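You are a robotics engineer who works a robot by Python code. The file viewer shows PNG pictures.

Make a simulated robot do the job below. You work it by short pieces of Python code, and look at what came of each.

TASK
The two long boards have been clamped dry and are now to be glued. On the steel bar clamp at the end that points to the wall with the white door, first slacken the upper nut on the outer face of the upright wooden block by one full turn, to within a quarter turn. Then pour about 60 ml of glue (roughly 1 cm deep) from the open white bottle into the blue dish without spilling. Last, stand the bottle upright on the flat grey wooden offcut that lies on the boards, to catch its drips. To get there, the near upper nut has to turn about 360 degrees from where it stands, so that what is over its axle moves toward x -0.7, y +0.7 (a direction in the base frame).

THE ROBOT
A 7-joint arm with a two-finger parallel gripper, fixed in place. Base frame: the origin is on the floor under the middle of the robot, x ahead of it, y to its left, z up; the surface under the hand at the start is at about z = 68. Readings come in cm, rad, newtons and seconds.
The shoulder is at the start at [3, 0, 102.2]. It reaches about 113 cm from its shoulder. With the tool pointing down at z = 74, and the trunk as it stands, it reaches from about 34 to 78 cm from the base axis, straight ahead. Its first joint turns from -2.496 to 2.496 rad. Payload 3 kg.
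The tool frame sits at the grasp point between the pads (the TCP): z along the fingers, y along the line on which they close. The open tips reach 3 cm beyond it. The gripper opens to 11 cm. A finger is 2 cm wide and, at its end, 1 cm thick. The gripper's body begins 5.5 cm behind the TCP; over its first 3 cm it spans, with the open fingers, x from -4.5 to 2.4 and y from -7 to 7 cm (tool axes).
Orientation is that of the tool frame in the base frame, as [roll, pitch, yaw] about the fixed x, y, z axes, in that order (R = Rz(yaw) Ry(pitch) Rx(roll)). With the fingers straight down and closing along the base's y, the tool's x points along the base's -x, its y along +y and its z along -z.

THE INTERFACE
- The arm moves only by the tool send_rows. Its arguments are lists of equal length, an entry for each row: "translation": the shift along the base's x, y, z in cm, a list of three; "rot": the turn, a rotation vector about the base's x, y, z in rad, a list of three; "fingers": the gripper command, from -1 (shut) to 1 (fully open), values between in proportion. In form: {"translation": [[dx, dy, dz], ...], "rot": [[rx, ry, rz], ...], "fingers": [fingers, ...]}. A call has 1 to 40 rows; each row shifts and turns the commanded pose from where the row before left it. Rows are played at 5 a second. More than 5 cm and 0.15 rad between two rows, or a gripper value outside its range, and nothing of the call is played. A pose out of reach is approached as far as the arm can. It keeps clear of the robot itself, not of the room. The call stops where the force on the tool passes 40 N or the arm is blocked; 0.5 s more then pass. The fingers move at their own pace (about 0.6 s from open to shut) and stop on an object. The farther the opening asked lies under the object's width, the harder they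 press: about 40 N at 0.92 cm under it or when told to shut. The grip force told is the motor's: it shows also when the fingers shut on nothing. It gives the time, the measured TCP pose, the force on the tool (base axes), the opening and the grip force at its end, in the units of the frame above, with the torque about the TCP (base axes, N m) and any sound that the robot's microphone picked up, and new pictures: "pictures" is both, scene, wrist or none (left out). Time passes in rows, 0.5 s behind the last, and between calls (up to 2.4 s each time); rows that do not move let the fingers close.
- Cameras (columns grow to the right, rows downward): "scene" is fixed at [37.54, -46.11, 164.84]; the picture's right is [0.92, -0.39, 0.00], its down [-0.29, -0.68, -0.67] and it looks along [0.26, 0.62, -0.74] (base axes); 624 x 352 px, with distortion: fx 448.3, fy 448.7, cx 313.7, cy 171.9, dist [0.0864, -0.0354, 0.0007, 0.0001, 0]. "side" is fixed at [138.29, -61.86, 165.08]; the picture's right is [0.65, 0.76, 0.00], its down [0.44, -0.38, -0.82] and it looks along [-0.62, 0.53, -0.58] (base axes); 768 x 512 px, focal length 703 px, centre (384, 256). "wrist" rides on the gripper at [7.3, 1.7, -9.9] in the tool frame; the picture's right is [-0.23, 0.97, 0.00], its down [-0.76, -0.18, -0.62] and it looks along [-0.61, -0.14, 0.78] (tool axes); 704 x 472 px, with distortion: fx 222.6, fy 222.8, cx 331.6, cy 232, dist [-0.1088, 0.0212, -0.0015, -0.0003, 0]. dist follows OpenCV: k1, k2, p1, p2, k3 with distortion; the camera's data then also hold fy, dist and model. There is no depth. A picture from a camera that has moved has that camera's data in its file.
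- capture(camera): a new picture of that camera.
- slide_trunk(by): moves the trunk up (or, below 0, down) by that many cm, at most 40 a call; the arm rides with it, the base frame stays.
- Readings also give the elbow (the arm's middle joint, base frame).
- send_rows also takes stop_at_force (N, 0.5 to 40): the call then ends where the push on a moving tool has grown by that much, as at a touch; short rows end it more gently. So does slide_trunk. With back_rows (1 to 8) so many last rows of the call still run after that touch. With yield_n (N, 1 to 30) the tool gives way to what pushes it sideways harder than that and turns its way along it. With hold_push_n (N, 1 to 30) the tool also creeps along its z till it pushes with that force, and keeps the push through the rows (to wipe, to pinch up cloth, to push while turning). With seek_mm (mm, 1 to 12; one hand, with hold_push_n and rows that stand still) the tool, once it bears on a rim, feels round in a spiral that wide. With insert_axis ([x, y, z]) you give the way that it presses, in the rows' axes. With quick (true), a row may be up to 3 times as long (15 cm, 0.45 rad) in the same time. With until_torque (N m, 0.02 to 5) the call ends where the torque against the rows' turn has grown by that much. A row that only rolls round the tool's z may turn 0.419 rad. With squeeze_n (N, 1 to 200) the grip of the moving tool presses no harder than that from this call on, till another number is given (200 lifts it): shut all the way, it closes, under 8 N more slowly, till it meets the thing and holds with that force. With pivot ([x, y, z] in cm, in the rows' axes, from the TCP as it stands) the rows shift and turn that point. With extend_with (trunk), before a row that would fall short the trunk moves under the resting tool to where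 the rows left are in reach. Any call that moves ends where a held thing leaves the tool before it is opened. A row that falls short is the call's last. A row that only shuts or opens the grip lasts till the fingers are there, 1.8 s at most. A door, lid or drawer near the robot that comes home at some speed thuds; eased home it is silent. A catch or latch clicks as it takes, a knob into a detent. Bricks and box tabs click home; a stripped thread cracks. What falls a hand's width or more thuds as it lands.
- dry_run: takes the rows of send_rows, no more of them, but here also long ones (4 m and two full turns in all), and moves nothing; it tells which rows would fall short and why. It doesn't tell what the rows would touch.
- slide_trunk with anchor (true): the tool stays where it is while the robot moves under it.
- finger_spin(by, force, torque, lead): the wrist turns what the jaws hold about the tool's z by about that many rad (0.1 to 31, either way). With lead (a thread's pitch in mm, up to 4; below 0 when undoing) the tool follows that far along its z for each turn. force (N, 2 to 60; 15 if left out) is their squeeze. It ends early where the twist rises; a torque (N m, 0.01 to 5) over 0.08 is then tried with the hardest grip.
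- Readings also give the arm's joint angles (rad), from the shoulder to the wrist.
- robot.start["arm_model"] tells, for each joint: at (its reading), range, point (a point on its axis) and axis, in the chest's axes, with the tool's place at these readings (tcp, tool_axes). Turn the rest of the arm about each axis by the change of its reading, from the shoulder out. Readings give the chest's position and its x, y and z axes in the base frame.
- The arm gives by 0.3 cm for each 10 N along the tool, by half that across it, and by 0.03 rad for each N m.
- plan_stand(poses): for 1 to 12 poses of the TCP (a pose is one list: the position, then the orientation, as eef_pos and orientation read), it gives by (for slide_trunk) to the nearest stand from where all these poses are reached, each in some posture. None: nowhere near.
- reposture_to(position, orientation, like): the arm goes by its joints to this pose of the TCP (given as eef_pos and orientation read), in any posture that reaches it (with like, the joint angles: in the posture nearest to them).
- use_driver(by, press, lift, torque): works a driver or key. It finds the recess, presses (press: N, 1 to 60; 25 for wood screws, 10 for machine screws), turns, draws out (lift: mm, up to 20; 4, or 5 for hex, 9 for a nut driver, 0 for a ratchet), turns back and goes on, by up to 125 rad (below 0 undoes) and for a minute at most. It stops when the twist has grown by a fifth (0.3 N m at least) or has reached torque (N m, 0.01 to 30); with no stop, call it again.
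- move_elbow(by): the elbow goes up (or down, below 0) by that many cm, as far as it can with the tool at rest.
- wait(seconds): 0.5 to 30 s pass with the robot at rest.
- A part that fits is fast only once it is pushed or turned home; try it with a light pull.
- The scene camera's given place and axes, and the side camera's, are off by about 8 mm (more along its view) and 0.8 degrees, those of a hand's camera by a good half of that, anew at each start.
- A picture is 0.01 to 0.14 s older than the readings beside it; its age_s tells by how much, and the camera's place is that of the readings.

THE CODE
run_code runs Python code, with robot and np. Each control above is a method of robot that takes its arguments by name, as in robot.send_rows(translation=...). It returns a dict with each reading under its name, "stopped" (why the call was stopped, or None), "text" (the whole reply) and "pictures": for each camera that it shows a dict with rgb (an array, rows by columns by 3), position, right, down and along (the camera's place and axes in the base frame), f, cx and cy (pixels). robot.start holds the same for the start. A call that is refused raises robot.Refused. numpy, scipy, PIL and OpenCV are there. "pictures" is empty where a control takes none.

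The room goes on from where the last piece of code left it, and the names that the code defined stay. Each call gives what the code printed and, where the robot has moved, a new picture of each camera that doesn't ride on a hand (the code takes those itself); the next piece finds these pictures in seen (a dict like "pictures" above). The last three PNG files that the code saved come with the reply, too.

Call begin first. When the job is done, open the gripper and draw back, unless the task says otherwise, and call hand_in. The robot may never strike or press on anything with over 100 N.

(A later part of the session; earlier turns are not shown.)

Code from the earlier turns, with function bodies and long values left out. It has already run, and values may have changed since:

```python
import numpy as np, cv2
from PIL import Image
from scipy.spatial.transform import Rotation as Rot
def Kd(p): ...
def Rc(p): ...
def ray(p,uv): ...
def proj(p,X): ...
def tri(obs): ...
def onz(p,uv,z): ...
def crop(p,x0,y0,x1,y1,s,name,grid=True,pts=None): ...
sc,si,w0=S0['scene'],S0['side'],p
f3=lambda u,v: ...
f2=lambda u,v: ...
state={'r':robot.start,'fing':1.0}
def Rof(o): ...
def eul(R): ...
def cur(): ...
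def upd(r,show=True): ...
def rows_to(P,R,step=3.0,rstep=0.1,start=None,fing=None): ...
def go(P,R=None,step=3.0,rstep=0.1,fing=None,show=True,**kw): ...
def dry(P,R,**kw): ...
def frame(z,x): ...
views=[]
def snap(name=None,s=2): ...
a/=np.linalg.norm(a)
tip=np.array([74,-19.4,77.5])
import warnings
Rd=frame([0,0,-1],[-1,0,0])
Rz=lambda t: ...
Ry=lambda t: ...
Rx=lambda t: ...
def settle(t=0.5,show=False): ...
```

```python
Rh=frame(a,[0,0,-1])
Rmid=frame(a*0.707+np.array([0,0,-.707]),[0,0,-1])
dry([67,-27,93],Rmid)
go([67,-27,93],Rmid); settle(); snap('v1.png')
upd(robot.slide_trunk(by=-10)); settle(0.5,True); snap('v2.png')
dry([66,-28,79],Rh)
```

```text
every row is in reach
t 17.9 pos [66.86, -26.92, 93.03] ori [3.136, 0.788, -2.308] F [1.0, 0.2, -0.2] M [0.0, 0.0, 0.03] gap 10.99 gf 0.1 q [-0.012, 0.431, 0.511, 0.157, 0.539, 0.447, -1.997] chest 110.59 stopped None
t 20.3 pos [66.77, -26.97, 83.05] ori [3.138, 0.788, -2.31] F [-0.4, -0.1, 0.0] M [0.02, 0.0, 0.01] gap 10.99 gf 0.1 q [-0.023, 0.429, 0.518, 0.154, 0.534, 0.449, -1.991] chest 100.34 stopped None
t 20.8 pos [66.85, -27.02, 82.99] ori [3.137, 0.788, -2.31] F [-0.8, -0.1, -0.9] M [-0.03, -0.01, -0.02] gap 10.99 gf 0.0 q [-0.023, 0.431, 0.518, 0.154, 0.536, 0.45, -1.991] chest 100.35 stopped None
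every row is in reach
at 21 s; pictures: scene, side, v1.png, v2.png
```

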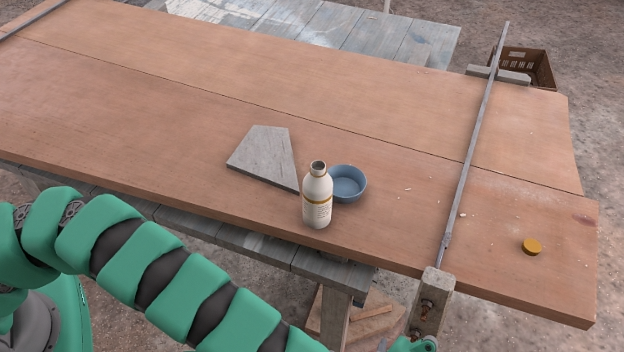

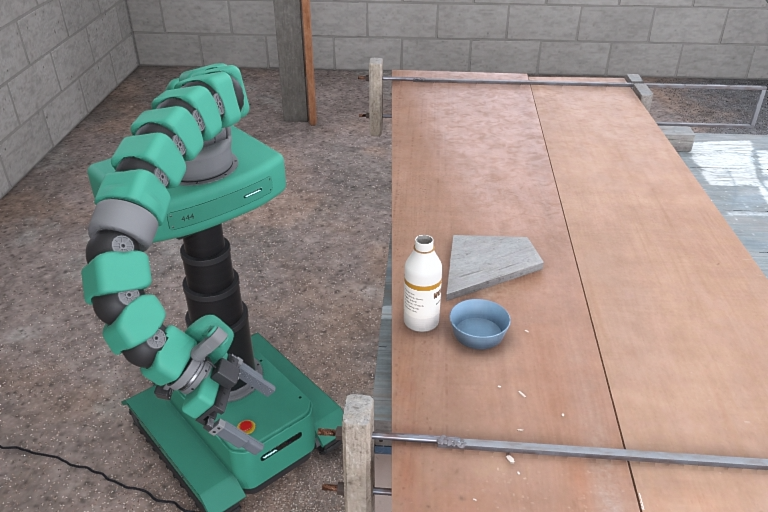

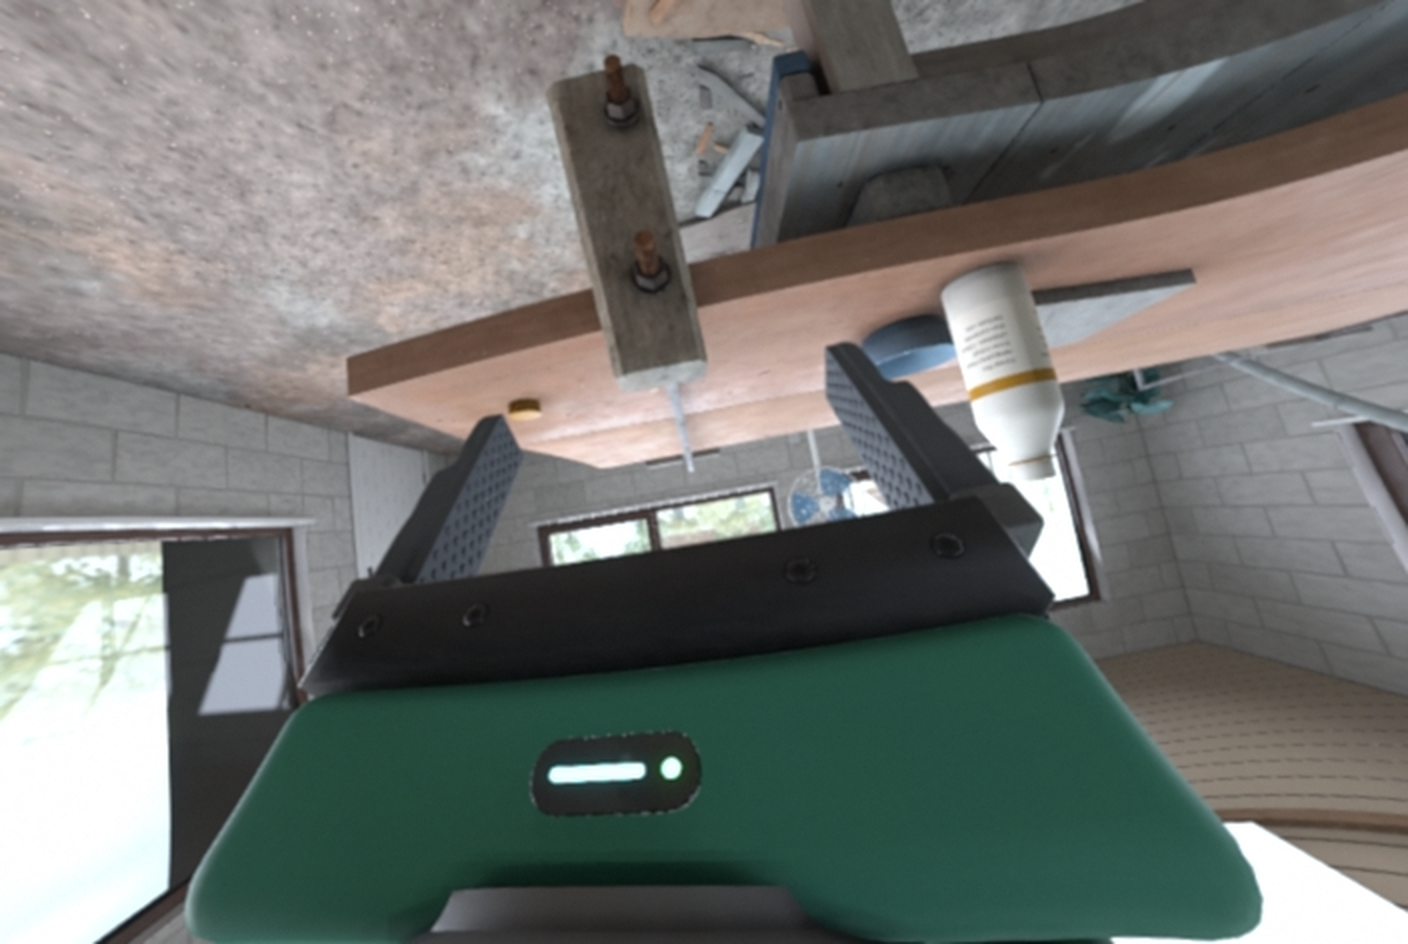

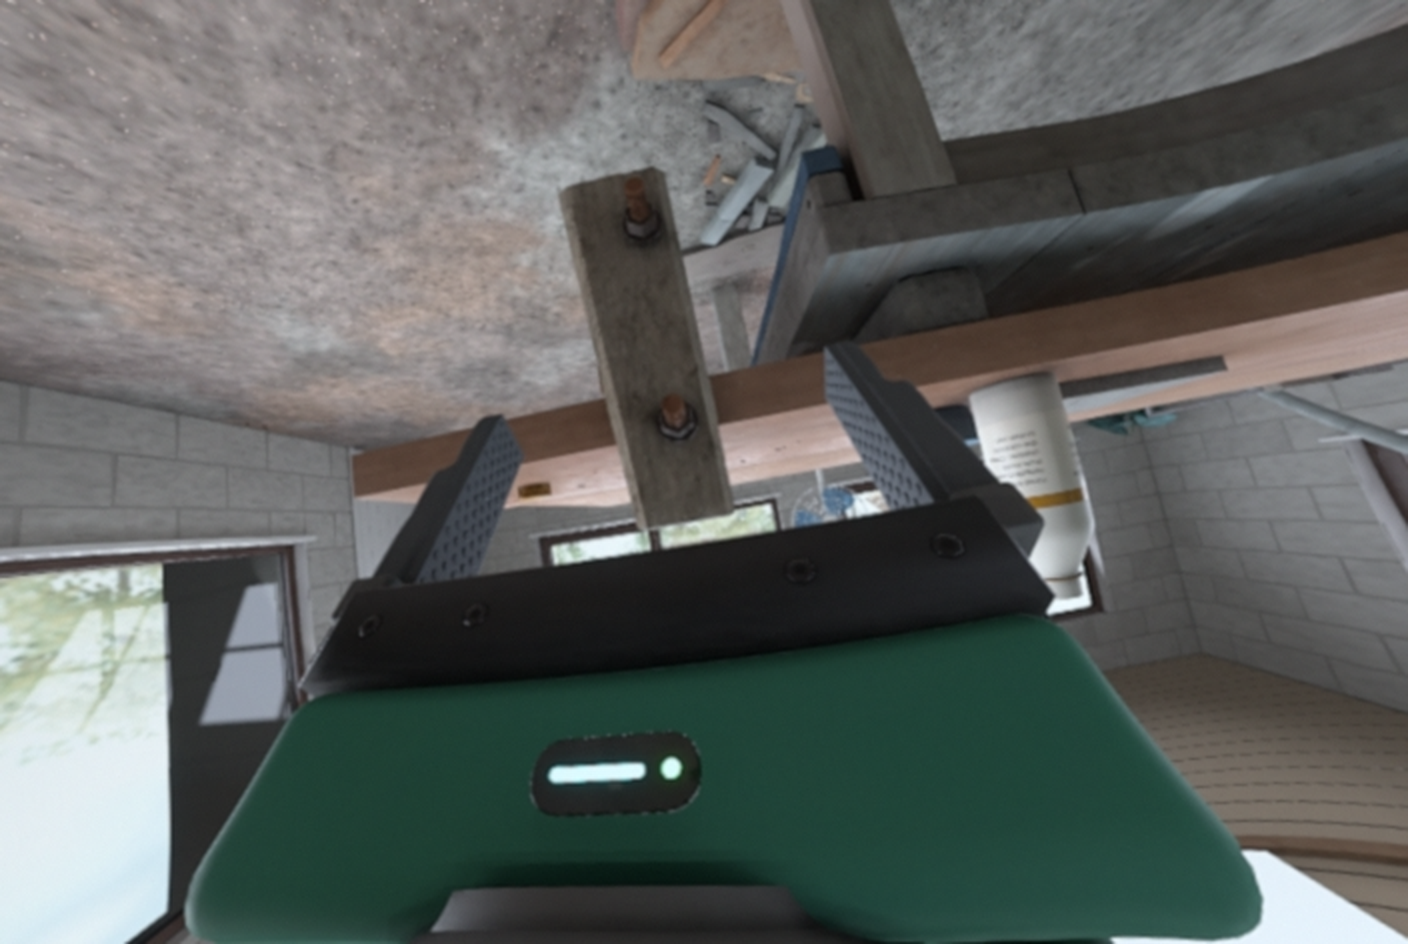

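```python
P0=tip-a*8; P0[2]=77.5
go(P0,Rh); settle(0.5,True); snap('v1.png')
Ra=lambda t:Rot.from_rotvec(a*t).as_matrix()
for i,t in enumerate([1.2,2.4,3.6,4.8]):
    dry(P0,Ra(t)@Rh)
    go(P0,Ra(t)@Rh,rstep=0.14); settle(0.5,True); snap('v%d.png'%(i+2) if i in(1,2) else None)
print(len(views))
```

```text
t 23.0 pos [68.64, -25.34, 77.38] ori [-2.544, 1.566, -1.707] F [0.9, -0.4, 0.2] M [-0.01, 0.05, -0.01] gap 10.99 gf 0.1 q [0.368, 0.586, 0.295, 0.155, 1.491, 0.599, -2.377] chest 99.43 stopped None
t 23.5 pos [68.64, -25.33, 77.42] ori [-2.824, 1.566, -1.989] F [0.0, -0.1, 0.2] M [-0.01, -0.01, -0.01] gap 10.99 gf 0.0 q [0.367, 0.586, 0.297, 0.157, 1.487, 0.597, -2.377] chest 99.41 stopped None
every row is in reach
t 25.7 pos [68.62, -25.34, 77.5] ori [1.566, 0.365, 2.402] F [0.7, -0.5, 0.2] M [0.02, -0.01, 0.05] gap 10.99 gf 0.0 q [0.583, 0.571, 0.152, 0.178, 1.491, 0.567, -1.227] chest 99.47 stopped None
t 26.2 pos [68.61, -25.33, 77.5] ori [1.567, 0.369, 2.401] F [0.4, 0.1, 0.0] M [-0.01, 0.01, 0.0] gap 10.99 gf 0.1 q [0.583, 0.571, 0.152, 0.18, 1.491, 0.567, -1.23] chest 99.47 stopped None
every row is in reach
t 28.4 pos [68.46, -25.25, 77.6] ori [1.571, -0.825, 2.404] F [-0.1, 0.5, 0.1] M [-0.02, -0.01, 0.0] gap 10.99 gf 0.0 q [0.656, 0.567, 0.103, 0.183, 1.496, 0.557, -0.045] chest 99.47 stopped None
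t 28.9 pos [68.46, -25.24, 77.58] ori [1.571, -0.824, 2.404] F [0.0, -0.9, 0.0] M [-0.01, 0.02, -0.01] gap 10.99 gf 0.1 q [0.654, 0.567, 0.103, 0.183, 1.494, 0.557, -0.047] chest 99.47 stopped None
every row is in reach
t 31.3 pos [68.63, -25.51, 77.49] ori [-1.565, -1.11, -0.736] F [0.4, 0.5, 0.4] M [0.01, 0.0, -0.02] gap 10.99 gf 0.2 q [0.686, 0.571, 0.08, 0.18, 1.503, 0.555, 1.171] chest 99.47 stopped None
t 31.8 pos [68.63, -25.52, 77.5] ori [-1.566, -1.112, -0.737] F [0.2, 0.2, 0.1] M [-0.01, 0.01, 0.0] gap 10.99 gf 0.1 q [0.686, 0.571, 0.08, 0.18, 1.503, 0.555, 1.171] chest 99.47 stopped None
every row is in reach
t 34.1 pos [68.77, -25.2, 77.48] ori [-1.573, 0.091, -0.743] F [0.5, 0.2, -0.1] M [-0.02, 0.05, 0.01] gap 10.99 gf 0.1 q [0.698, 0.565, 0.07, 0.187, 1.504, 0.548, 2.356] chest 99.47 stopped None
t 34.6 pos [68.77, -25.2, 77.48] ori [-1.574, 0.089, -0.742] F [-0.2, 0.2, -0.6] M [-0.02, 0.01, 0.0] gap 10.99 gf 0.1 q [0.698, 0.565, 0.07, 0.187, 1.506, 0.548, 2.354] chest 99.47 stopped None
13
at 35 s; pictures: scene, side, v1.png, v3.png, v4.png
```

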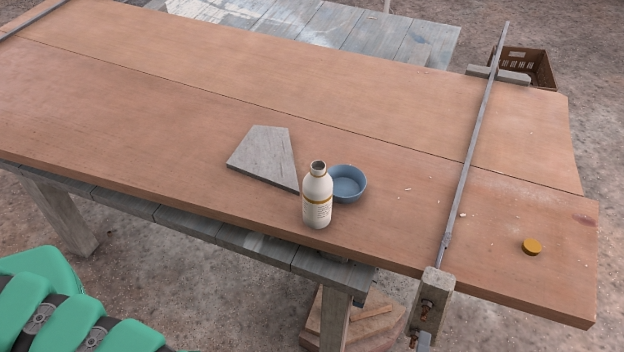

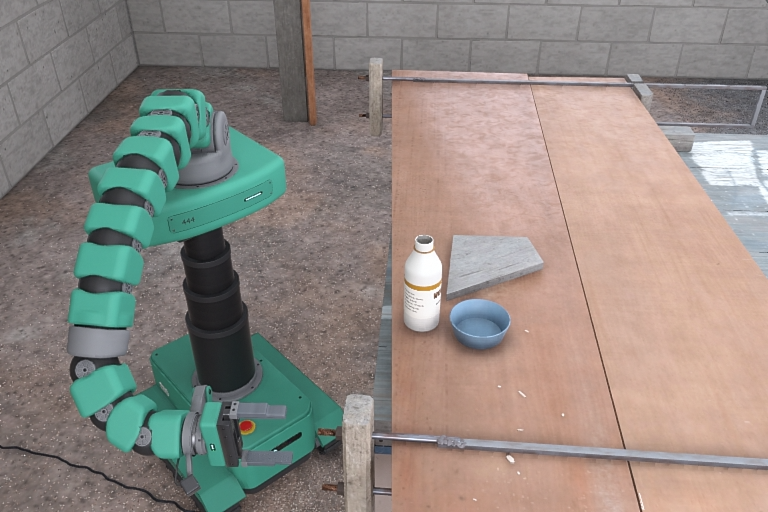

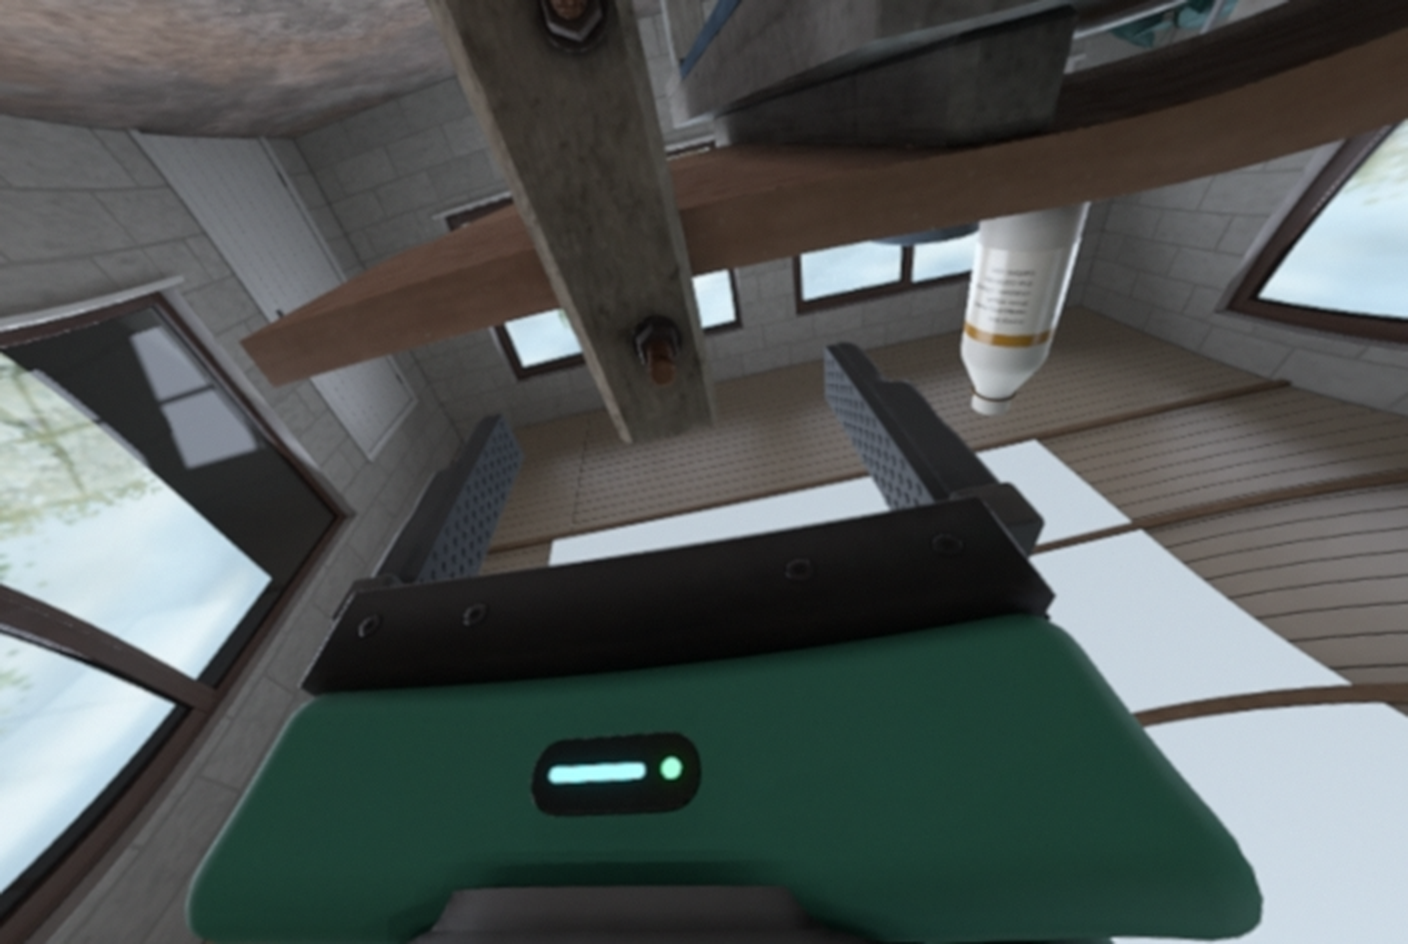

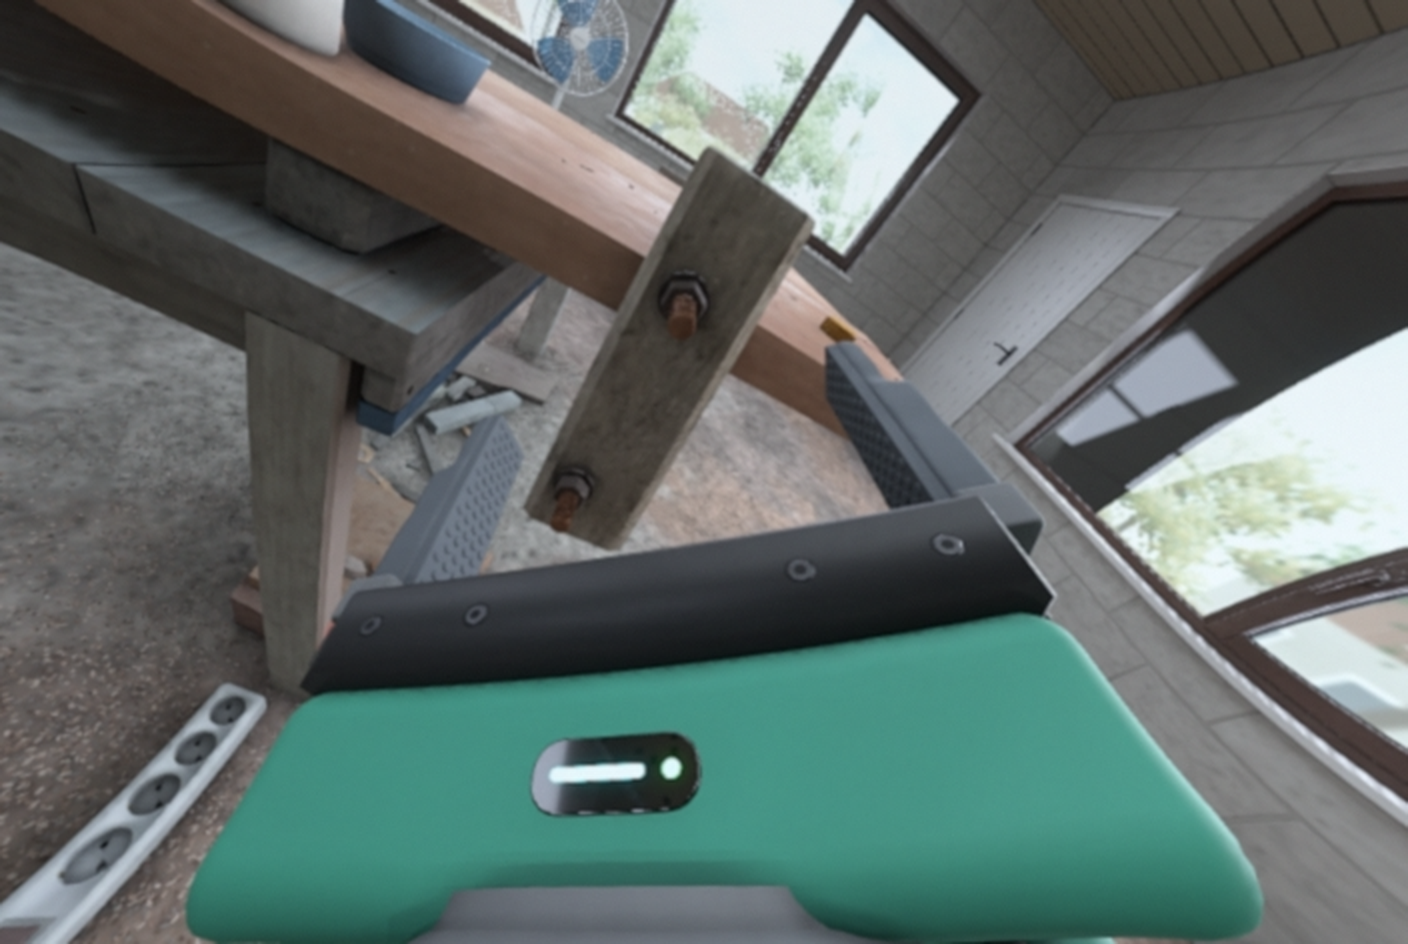

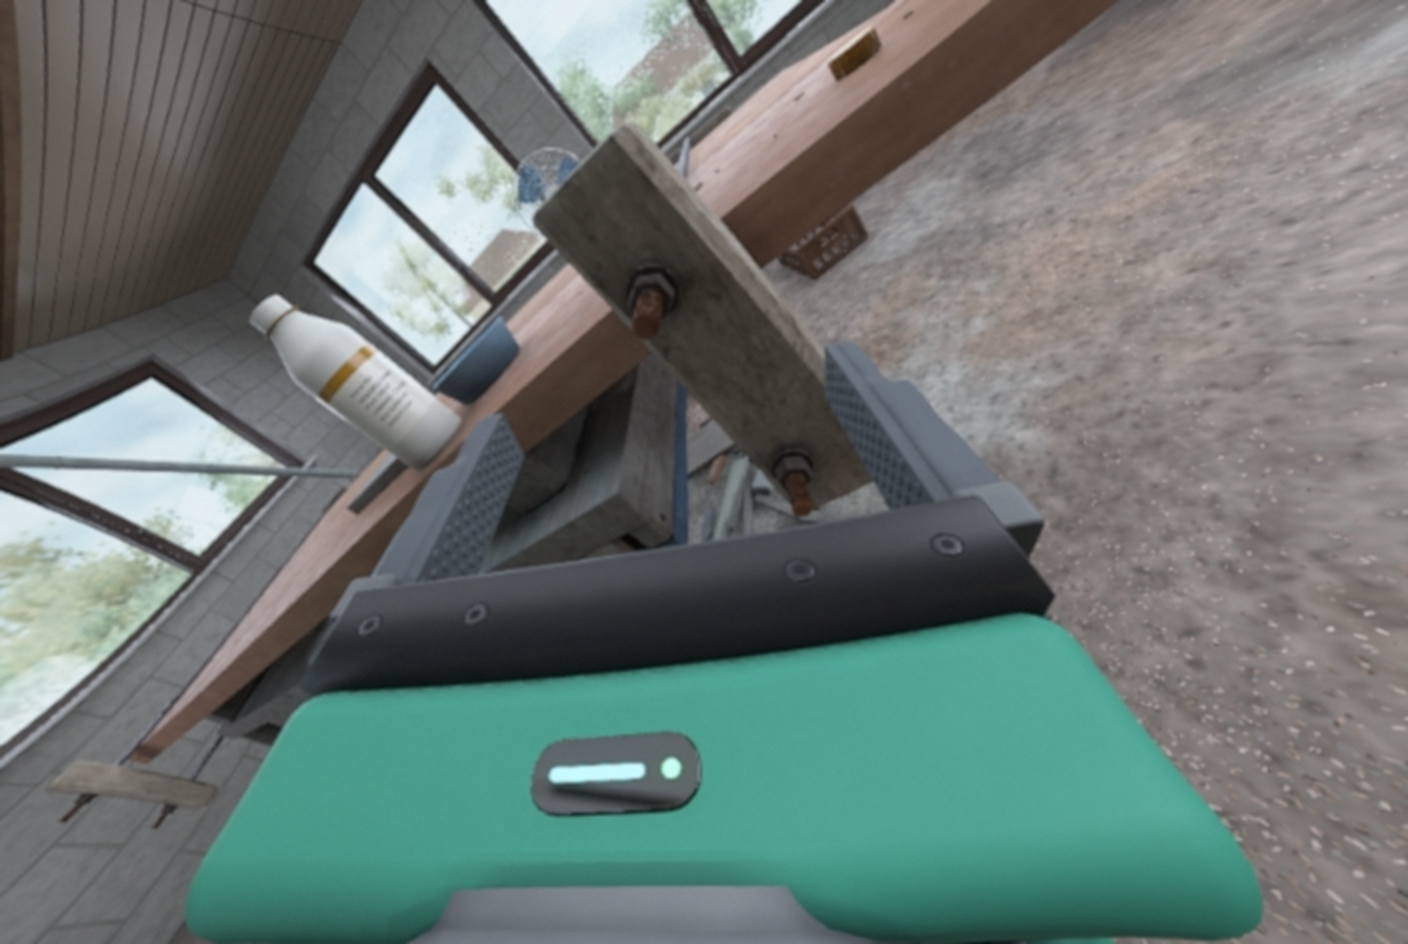

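```python
from scipy.optimize import least_squares
from scipy.sparse import lil_matrix
import itertools,time
mask=np.full((472,704),255,np.uint8)
poly=np.array([[180,944],[185,890],[295,695],[330,590],[370,570],[430,465],[490,405],[530,450],[490,560],[870,500],[818,400],[820,338],[860,335],[925,380],[1020,478],[1060,590],[1070,620],[1270,890],[1270,944]])//2
cv2.fillPoly(mask,[poly.astype(np.int32)],0); mask=cv2.erode(mask,np.ones((7,7)))
sift=cv2.SIFT_create(nfeatures=5000,contrastThreshold=0.012)
def feats(p):
    if 'kp' not in p:
        g=cv2.cvtColor(p['rgb'],cv2.COLOR_RGB2GRAY)
        g=cv2.createCLAHE(2.0,(6,6)).apply(g)
        k,d=sift.detectAndCompute(g,mask)
        d=np.sqrt(d/(d.sum(1,keepdims=True)+1e-9))
        uv=np.array([x.pt for x in k])-0.25; K,dd=Kd(p)
        n=cv2.undistortPointsIter(uv[:,None,:],K,dd,None,None,(3,100,1e-10))[:,0]
        v=np.c_[n,np.ones(len(n))]; v/=np.linalg.norm(v,axis=1,keepdims=True)
        p['kp'],p['de'],p['v']=uv,d.astype(np.float32),v
    return p
def orth(M):
    u,s,vt=np.linalg.svd(M);return u@vt
bf=cv2.BFMatcher()
def match_all(vs):
    out=[]
    for i,j in itertools.combinations(range(len(vs)),2):
        A,B=feats(vs[i]),feats(vs[j])
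        m=[x for x,y in bf.knnMatch(A['de'],B['de'],k=2) if x.distance<0.8*y.distance]
        if len(m)<5: continue
        ia=np.array([x.queryIdx for x in m]);ib=np.array([x.trainIdx for x in m])
        va=A['v'][ia]@orth(Rc(A)).T;vb=B['v'][ib]@orth(Rc(B)).T
        t=B['position']-A['position']
        if np.linalg.norm(t)<3: continue
        t=t/np.linalg.norm(t)
        n1=np.cross(t,va);n2=np.cross(t,vb)
        e=np.einsum('ij,ij->i',n1,vb)/np.sqrt((n1**2).sum(1)+(n2**2).sum(1))
        ok=np.abs(e)<0.02
        if ok.sum()>=8: out.append((i,j,ia[ok],ib[ok]))
    return out
t0=time.time();M=match_all(views);print(time.time()-t0,[(i,j,len(x)) for i,j,x,y in M])
def cam_corr(p,x,dv=None):
    R=orth(Rc(p)); pos=p['position']+R@x[3:6]; R=R@Rot.from_rotvec(x[:3]).as_matrix()
    if dv is not None:
        pos=pos+dv[3:]; R=Rot.from_rotvec(dv[:3]).as_matrix()@R
    return pos,R
def res(x,M,vs):
    cs=[cam_corr(p,x[:6],x[6+6*i:12+6*i]) for i,p in enumerate(vs)]
    r=[]
    for i,j,ia,ib in M:
        va=vs[i]['v'][ia]@cs[i][1].T;vb=vs[j]['v'][ib]@cs[j][1].T
        t=cs[j][0]-cs[i][0];t/=np.linalg.norm(t)
        n1=np.cross(t,va);n2=np.cross(t,vb)
        r.append(np.einsum('ij,ij->i',n1,vb)/np.sqrt((n1**2).sum(1)+(n2**2).sum(1))*222/0.4)
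    r=np.concatenate(r); r=np.sign(r)*np.sqrt(np.log1p(r**2))
    pr=np.r_[x[:3]/0.008,x[3:6]/0.4,(x[6:].reshape(-1,6)/np.array([.002]*3+[.06]*3)).ravel()]
    return np.r_[r,pr]
sol=least_squares(res,np.zeros(6+6*len(views)),args=(M,views))
X=sol.x;print(X[:6],np.degrees(X[:3]));print(X[6:].reshape(-1,6))
print(np.sqrt(np.diag(np.linalg.inv(sol.jac.T@sol.jac)))[:6], np.median(np.abs(sol.fun)))
```

```text
46.20439887046814 [(0, 1, 1055), (0, 2, 146), (0, 3, 157), (0, 4, 1067), (0, 5, 36), (1, 2, 124), (1, 3, 70), (1, 4, 1074), (1, 5, 31), (2, 3, 63), (2, 4, 59), (3, 4, 82), (3, 5, 313), (3, 7, 12), (3, 10, 15), (4, 5, 120), (4, 12, 9), (5, 6, 94), (5, 7, 102), (5, 9, 108), (5, 10, 11), (5, 11, 24), (6, 7, 1233), (6, 8, 27), (6, 9, 334), (6, 10, 118), (6, 11, 167), (6, 12, 32), (7, 8, 53), (7, 9, 380), (7, 10, 235), (7, 11, 272), (7, 12, 67), (8, 9, 74), (8, 10, 68), (8, 11, 53), (8, 12, 71), (9, 10, 84), (9, 11, 169), (9, 12, 104), (10, 11, 88), (10, 12, 52), (11, 12, 82)]
[ 0.01   0.006 -0.002 -0.041  0.162 -0.743] [ 0.579  0.36  -0.091]
[[ 0.001 -0.    -0.    -0.017  0.016  0.059]
 [ 0.001  0.     0.     0.023 -0.005 -0.002]
 [ 0.    -0.001  0.001 -0.014  0.005 -0.068]
 [-0.001  0.    -0.001  0.015 -0.058  0.049]
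 [-0.001 -0.    -0.001 -0.035  0.015 -0.02 ]
 [ 0.     0.001 -0.001 -0.032  0.042  0.033]
 [-0.001 -0.    -0.     0.003 -0.053 -0.016]
 [-0.001  0.001 -0.     0.024 -0.024  0.021]
 [ 0.    -0.    -0.    -0.059 -0.024 -0.066]
 [-0.001 -0.    -0.001  0.083 -0.018 -0.006]
 [-0.    -0.    -0.001  0.039  0.043  0.025]
 [ 0.    -0.     0.     0.01  -0.036 -0.006]
 [ 0.001  0.001 -0.    -0.041  0.096 -0.002]]
[0.001 0.001 0.001 0.023 0.041 0.097] 0.21178894330095369
at 35 s; pictures: none, as the robot has not moved
```

```python
HE=X[:6].copy()
def fix(p,dv=None):
    pos,R=cam_corr(p,HE,dv)
    q=dict(p); q['position']=pos;q['right'],q['down'],q['along']=R.T; return q
V=[fix(p,X[6+6*i:12+6*i]) for i,p in enumerate(views)]
def tiles(vs,Xc,h=24,s=8,name='t.png',draw=None,cols=4,gain=True):
    ims=[]
    for k,p in enumerate(vs):
        u,v=proj(p,Xc)[0];x0,y0=int(u)-h,int(v)-h
        im=cv2.copyMakeBorder(p['rgb'],200,200,200,200,0)[y0+200:y0+200+2*h,x0+200:x0+200+2*h].astype(np.float32)
        if gain: im=np.clip(im/np.percentile(im,90),0,1)**0.8*240
        im=np.clip(cv2.resize(im,None,fx=s,fy=s,interpolation=cv2.INTER_CUBIC),0,255).astype(np.uint8)
        if draw:
            for pl,col in draw:
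                uv=(proj(p,pl)-[x0,y0]+0.5)*s-0.5
                if len(uv)==1: cv2.circle(im,tuple(uv[0].round().astype(int)),2,col,-1)
                else: cv2.polylines(im,[(uv*16).round().astype(np.int32)],False,col,1,cv2.LINE_AA,4)
        cv2.putText(im,'%d: %d,%d'%(k,x0,y0),(3,14),0,0.5,(255,255,0),1)
        ims.append(im)
    while len(ims)%cols: ims.append(np.zeros_like(ims[0]))
    Image.fromarray(np.vstack([np.hstack(ims[i:i+cols]) for i in range(0,len(ims),cols)])).save(name)
tp,e=tri([(V[5],f2(622,297)),(V[6],f2(644,240)),(V[7],f2(673,404)),(V[8],f2(662,371)),(V[10],f2(681,324)),(V[11],f2(645,324))]);print(tp,e)
nt,e=tri([(V[5],f2(631,345)),(V[6],f2(650,274)),(V[7],f2(677,418)),(V[8],f2(657,341)),(V[10],f2(685,296)),(V[11],f2(652,291))]);print(nt,e)
tiles(V[5:13],(tp+nt)/2,draw=[(tp,(0,255,0)),(nt,(255,0,0))])
```

```text
[ 74.197 -19.497  78.668] [0.082 0.032 0.049 0.016 0.037 0.033]
[ 76.744 -17.117  78.75 ] [0.2   0.045 0.158 0.176 0.243 0.131]
at 35 s; pictures: t.png
```

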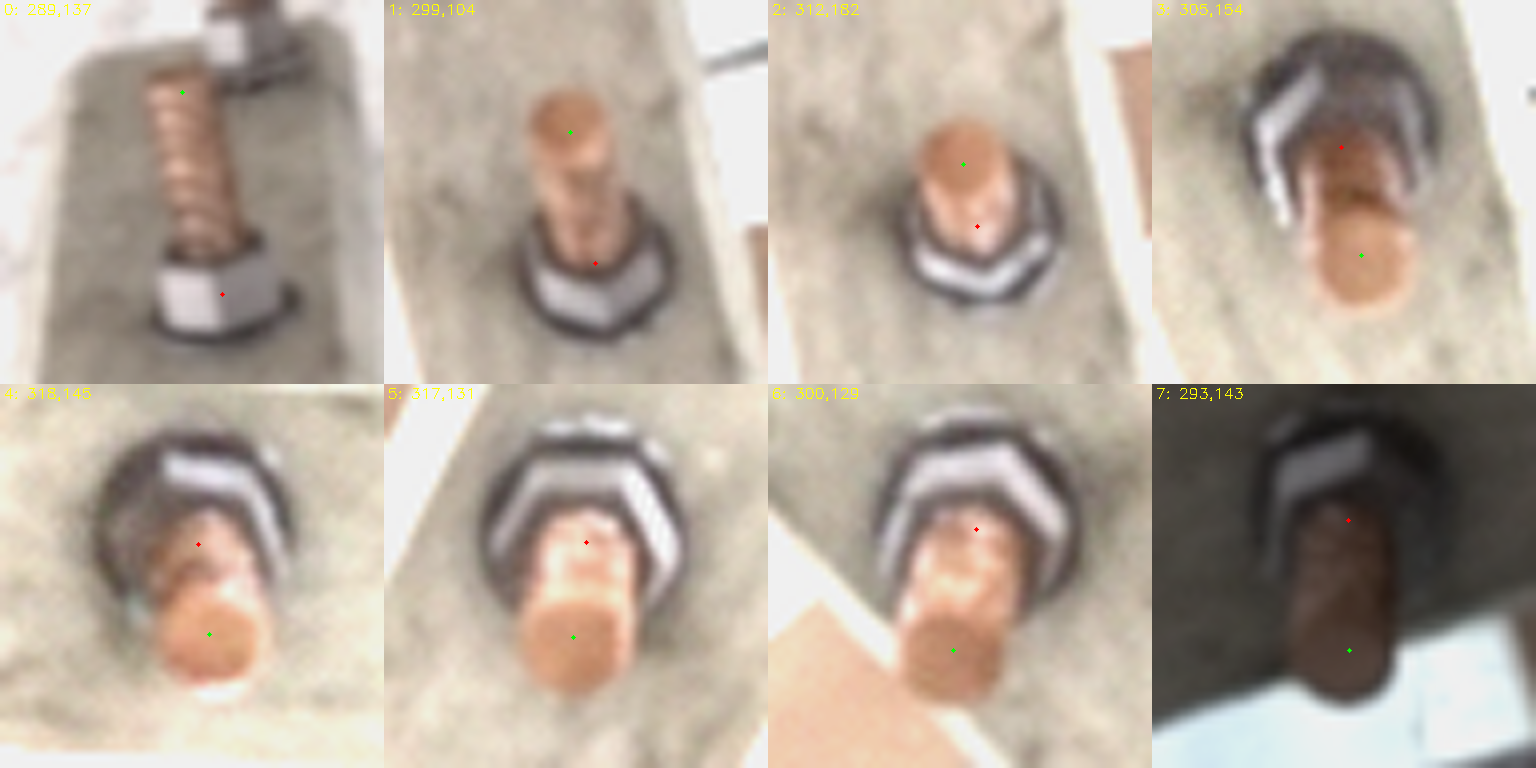

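```python
wc,e=tri([(V[8],(328.4,169.8)),(V[9],(341.9,162.8)),(V[10],(341.3,149.0)),(V[11],(325.8,145.5)),(V[6],(325.1,136.4)),(V[7],(337.8,209.6)),(V[5],(316.8,174.4))]);print(wc,e)
d=wc-tp;print(np.linalg.norm(d),d/np.linalg.norm(d),np.degrees(np.arctan2(d[1],d[0])))
# points on the bar, on the plane of the rod's height
for k,uv in [(5,f2(658,465)),(5,f2(665,500)),(4,f2(640,458)),(4,f2(680,480)),(1,f2(452,411)),(3,f2(180,435)),(3,f2(250,497)),(1,f2(700,533)),(2,f2(1100,533))]:
    q=onz(V[k],uv,78.7);dd=q-tp;print(k,q,np.degrees(np.arctan2(dd[1],dd[0])))
def nutmodel(c,ax,ph,af=1.9,th=1.0):
    e1=np.array([0,0,1.]);e1=e1-ax*(e1@ax);e1/=np.linalg.norm(e1);e2=np.cross(ax,e1)
    circ=lambda o,r,n=40,p0=0:np.array([o+r*(np.cos(t+p0)*e1+np.sin(t+p0)*e2) for t in np.linspace(0,2*np.pi,n+1)])
    h1=circ(c-ax*0.1,af/np.sqrt(3),6,ph);h2=circ(c-ax*(0.1+th),af/np.sqrt(3),6,ph)
    dr=[(circ(c,1.35),(0,255,255)),(h1,(255,0,0)),(h2,(0,255,0)),(circ(tp,0.58),(0,0,255))]
    return dr
ax=d/np.linalg.norm(d)
tiles(V[5:13],(tp+nt)/2,draw=nutmodel(wc,ax,0.0))
```

```text
[ 76.89  -16.916  78.689] [0.069 0.063 0.086 0.097 0.082 0.032 0.051]
3.7298670805887175 [0.722 0.692 0.005] 43.782451698511274
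5 [84.27  -9.905 78.7  ] 43.600001273373984
5 [87.15  -7.195 78.7  ] 43.52492034796625
4 [ 81.768 -12.087  78.7  ] 44.38628095808517
4 [85.698 -8.524 78.7  ] 43.65601973525926
1 [ 80.823 -13.27   78.7  ] 43.227797356373756
3 [ 80.984 -13.296  78.7  ] 42.42037601524768
3 [87.307 -7.781 78.7  ] 41.787408382036055
1 [103.763   8.067  78.7  ] 42.99349946227518
2 [133.951  36.508  78.7  ] 43.14551474800053
at 35 s; pictures: t.png
```

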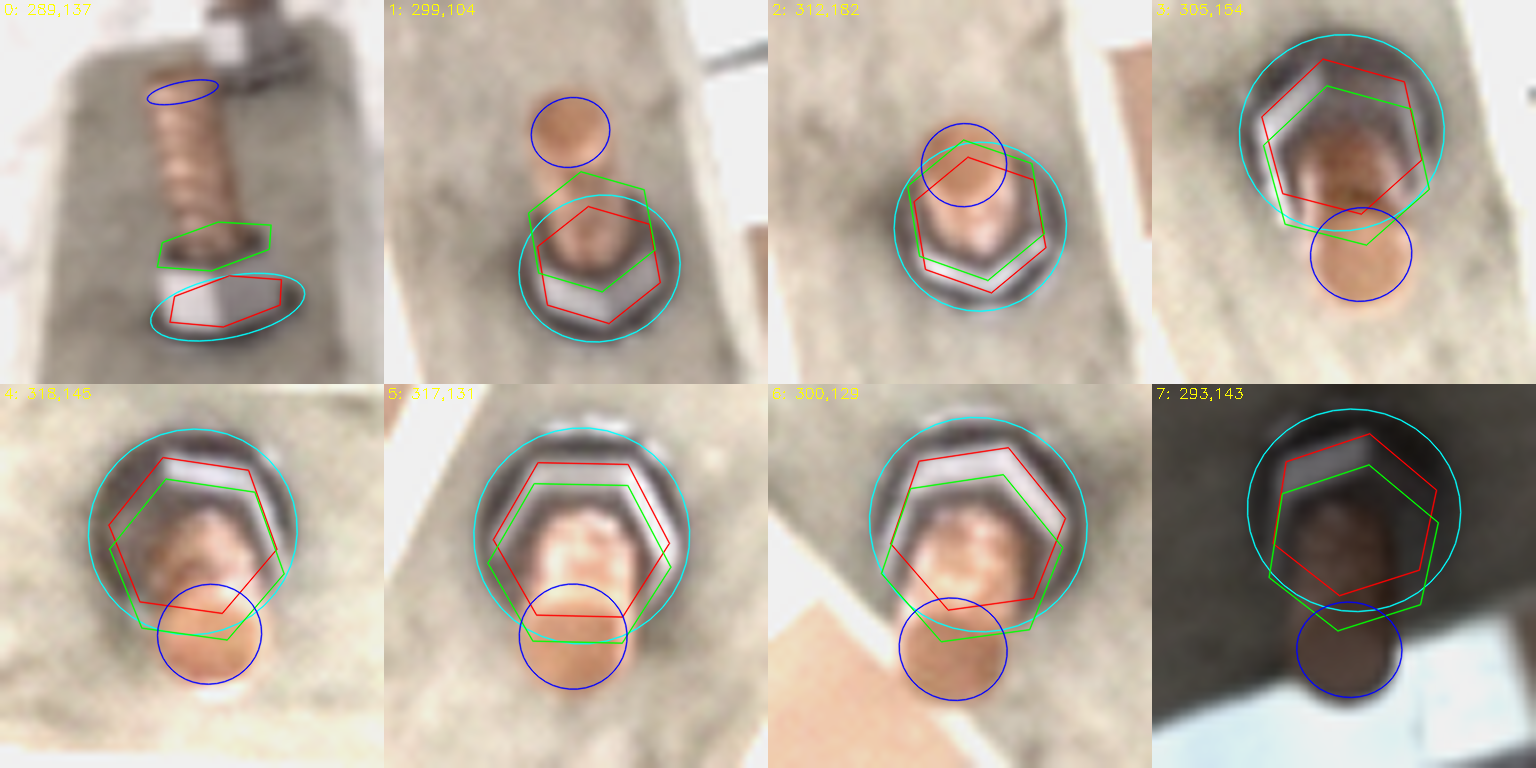

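```python
ang=np.radians(43.4); ax=np.array([np.cos(ang),np.sin(ang),0])
Rn0=frame(ax,[0,0,-1]); Rn=lambda t:Rot.from_rotvec(ax*t).as_matrix()@Rn0
C=wc.copy()
gapf=lambda g:g/5.5-1
def err(P,R):
    p,r=cur(); return p-P, Rot.from_matrix(r@R.T).as_rotvec()
def goc(P,R,n=2,tol=0.05,**kw):
    r=go(P,R,show=False,**kw)
    for i in range(n):
        if r['stopped']: break
        e,er=err(P,R)
        if np.linalg.norm(e)<tol and np.linalg.norm(er)<0.004: break
        r=go(P,R,show=False)
    upd(r); print('  err',*err(P,R)); return r
t0=np.radians(240)
goc(C-ax*11,Rn(t0),fing=gapf(3.4))
goc(C-ax*5.2,Rn(t0),step=1.0)
settle(1.0,True)
p=fix(snap('v1.png'))
tiles([p],C-ax*1.5,h=60,s=8,cols=1,draw=nutmodel(C,ax,0.0),gain=False)
```

```text
t 37.5 pos [69.02, -24.41, 78.73] ori [-1.566, -0.513, -0.81] F [-0.4, 0.1, -0.2] M [0.03, 0.0, -0.06] gap 3.36 gf 0.0 q [0.644, 0.538, 0.103, 0.23, 1.543, 0.536, 1.66] chest 99.47 stopped None
  err [0.122 0.064 0.041] [0.011 0.004 0.006]
t 40.5 pos [73.14, -20.47, 78.66] ori [-1.573, -0.524, -0.808] F [0.2, 0.5, -0.4] M [0.02, 0.0, 0.03] gap 3.36 gf 0.0 q [0.581, 0.543, 0.079, 0.223, 1.632, 0.511, 1.669] chest 99.47 stopped None
  err [ 0.028  0.019 -0.029] [-0.002  0.001  0.004]
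t 41.5 pos [73.13, -20.47, 78.64] ori [-1.573, -0.524, -0.808] F [-0.1, 0.5, -0.2] M [0.02, 0.03, -0.01] gap 3.36 gf 0.1 q [0.581, 0.543, 0.079, 0.223, 1.632, 0.511, 1.669] chest 99.47 stopped None
at 41 s; pictures: scene, side, v1.png, t.png
```

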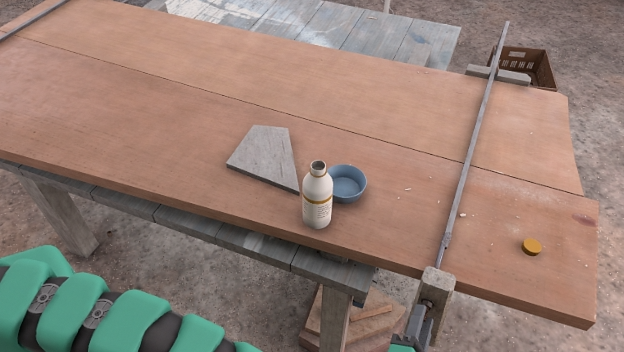

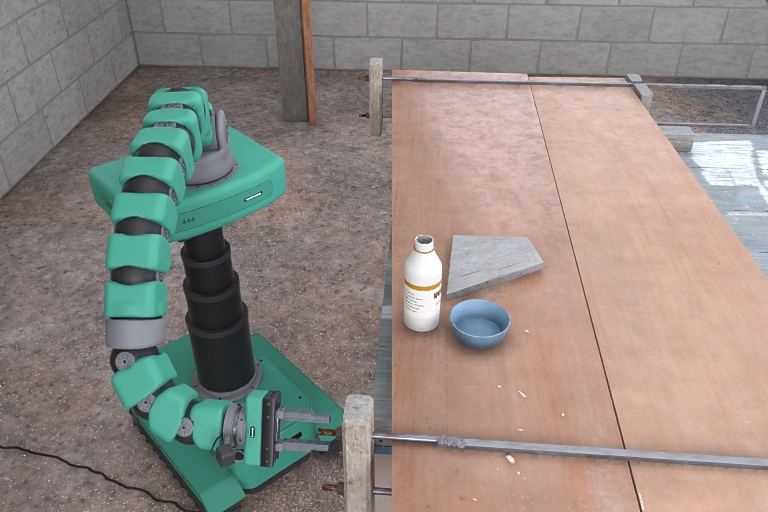

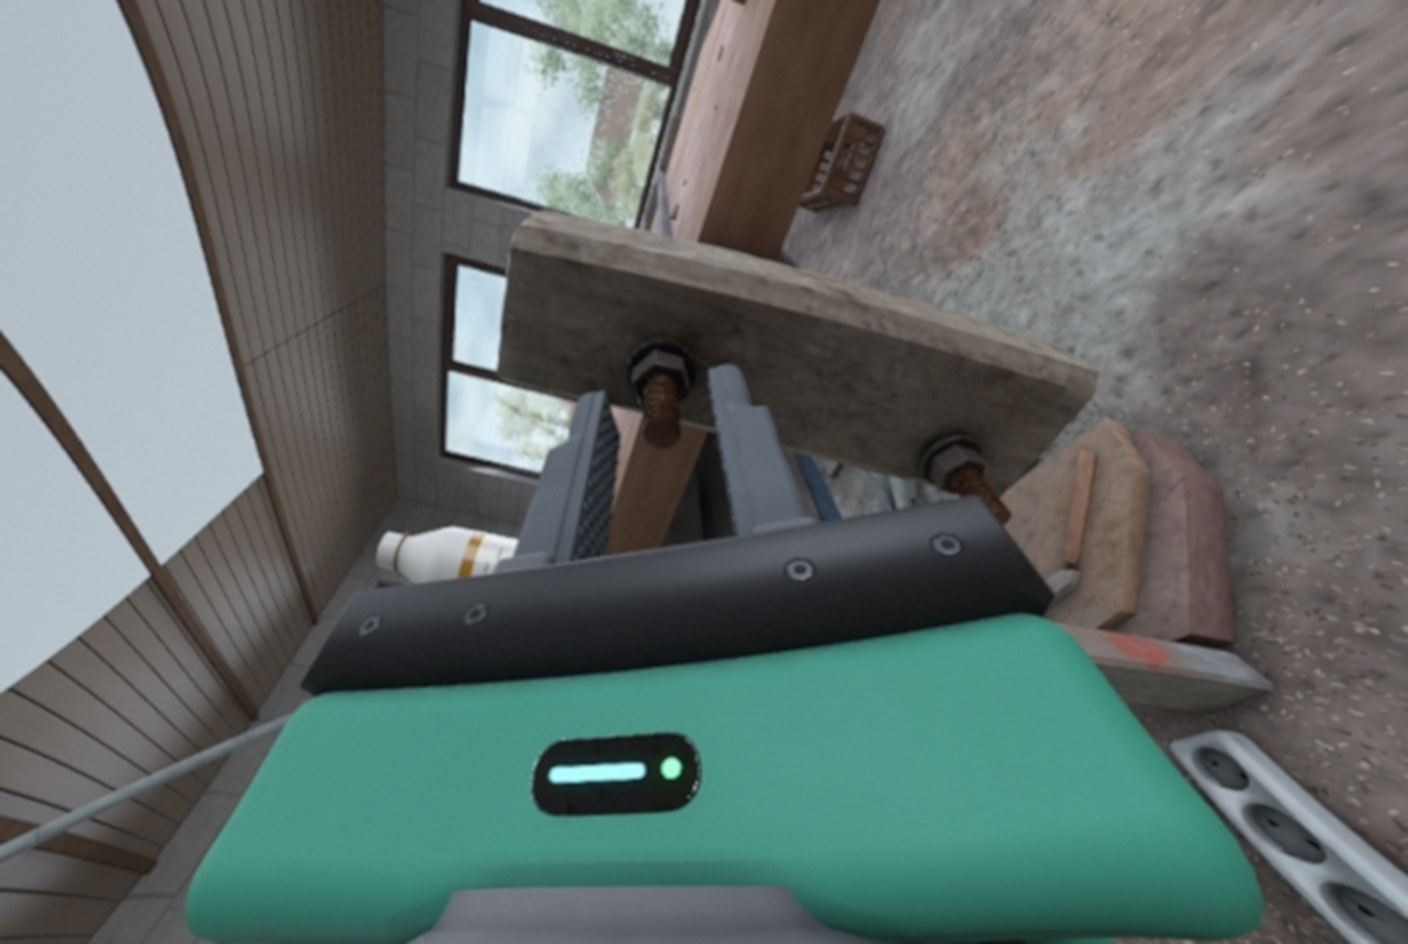

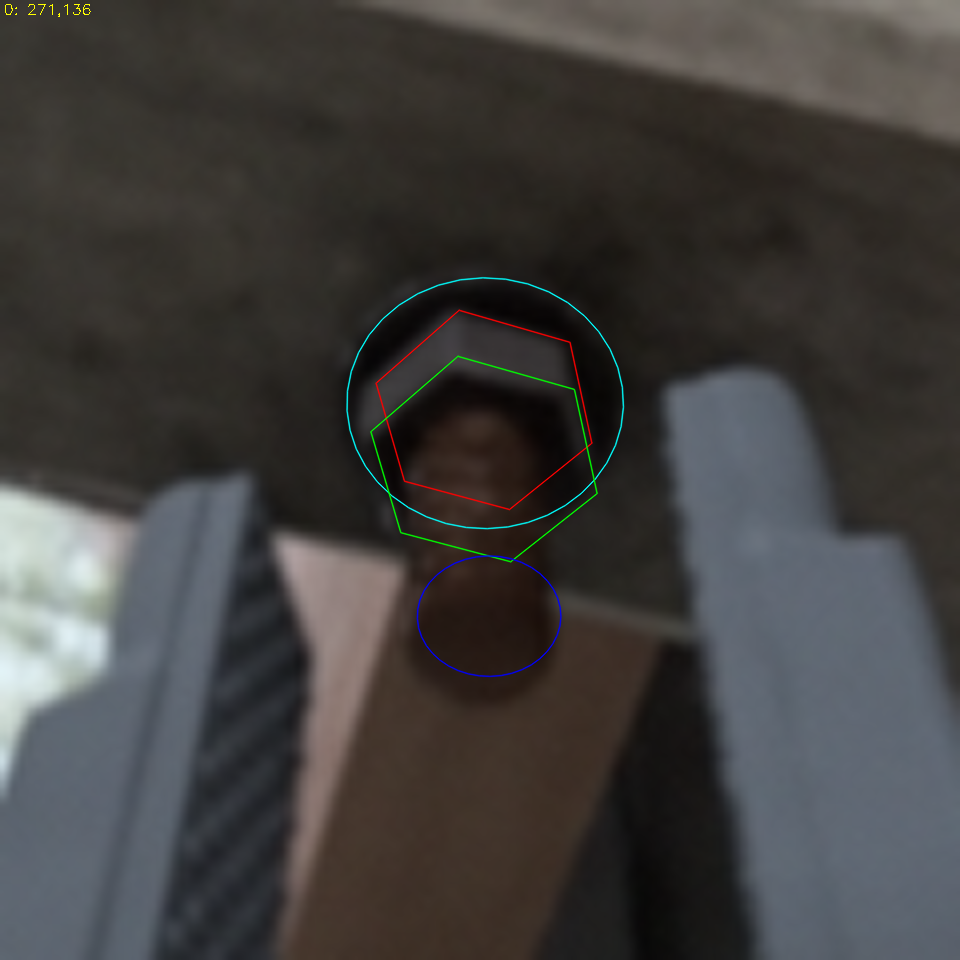

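```python
r=go(C-ax*3.7,Rn(t0),step=0.5,stop_at_force=3)
if not r['stopped']:
    r=go(C-ax*2.4,Rn(t0),step=0.1,stop_at_force=2.5)
print(r['text'])
P,R=cur(); print('depth',(P-C)@ax, (P-C)-ax*((P-C)@ax))
p=fix(snap())
tiles([p],C-ax*1.5,h=60,s=8,cols=1,draw=nutmodel(C,ax,0.0),gain=True)
```

```text
t 42.5 pos [74.23, -19.39, 78.76] ori [-1.573, -0.524, -0.808] F [0.3, -0.4, 0.0] M [0.02, 0.01, 0.01] gap 3.36 gf 0.0 q [0.567, 0.545, 0.072, 0.22, 1.655, 0.506, 1.674] chest 99.47 stopped None
t 45.6 pos [75.12, -18.72, 78.59] ori [-1.567, -0.526, -0.814] F [0.0, -0.4, -0.7] M [0.06, -0.01, 0.01] gap 3.36 gf 0.0 q [0.555, 0.548, 0.068, 0.215, 1.677, 0.503, 1.677] chest 99.47 stopped stopped in row 13: the force on the tool changed by as much as was asked; the commanded pose now lies on the row's line, as far along as the tool got
clock: 45.6
eef_pos: [75.12, -18.72, 78.59]
orientation: [-1.567, -0.526, -0.814]
wrist_force: [0.0, -0.4, -0.7]
moment: [0.06, -0.01, 0.01]
finger_gap: 3.36
gripper_force: 0.0
joint angles: [0.555, 0.548, 0.068, 0.215, 1.677, 0.503, 1.677]
elbow: [43.43, -30.02, 97.1]
joints allow a turn about the tool's z of: [1.222, -4.887]
trunk travel left (down, up): [-29.0, 20.0]
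chest position: [0.04, 0.11, 99.47]
chest axes: [[1.0, 0.0, -0.0007], [0.0, 1.0, 0.0001], [0.0007, -0.0001, 1.0]]
stopped in row 13: the force on the tool changed by as much as was asked; the commanded pose now lies on the row's line, as far along as the tool got
depth -2.52547765796296 [ 0.065 -0.068 -0.099]
at 46 s; pictures: scene, side, t.png
```

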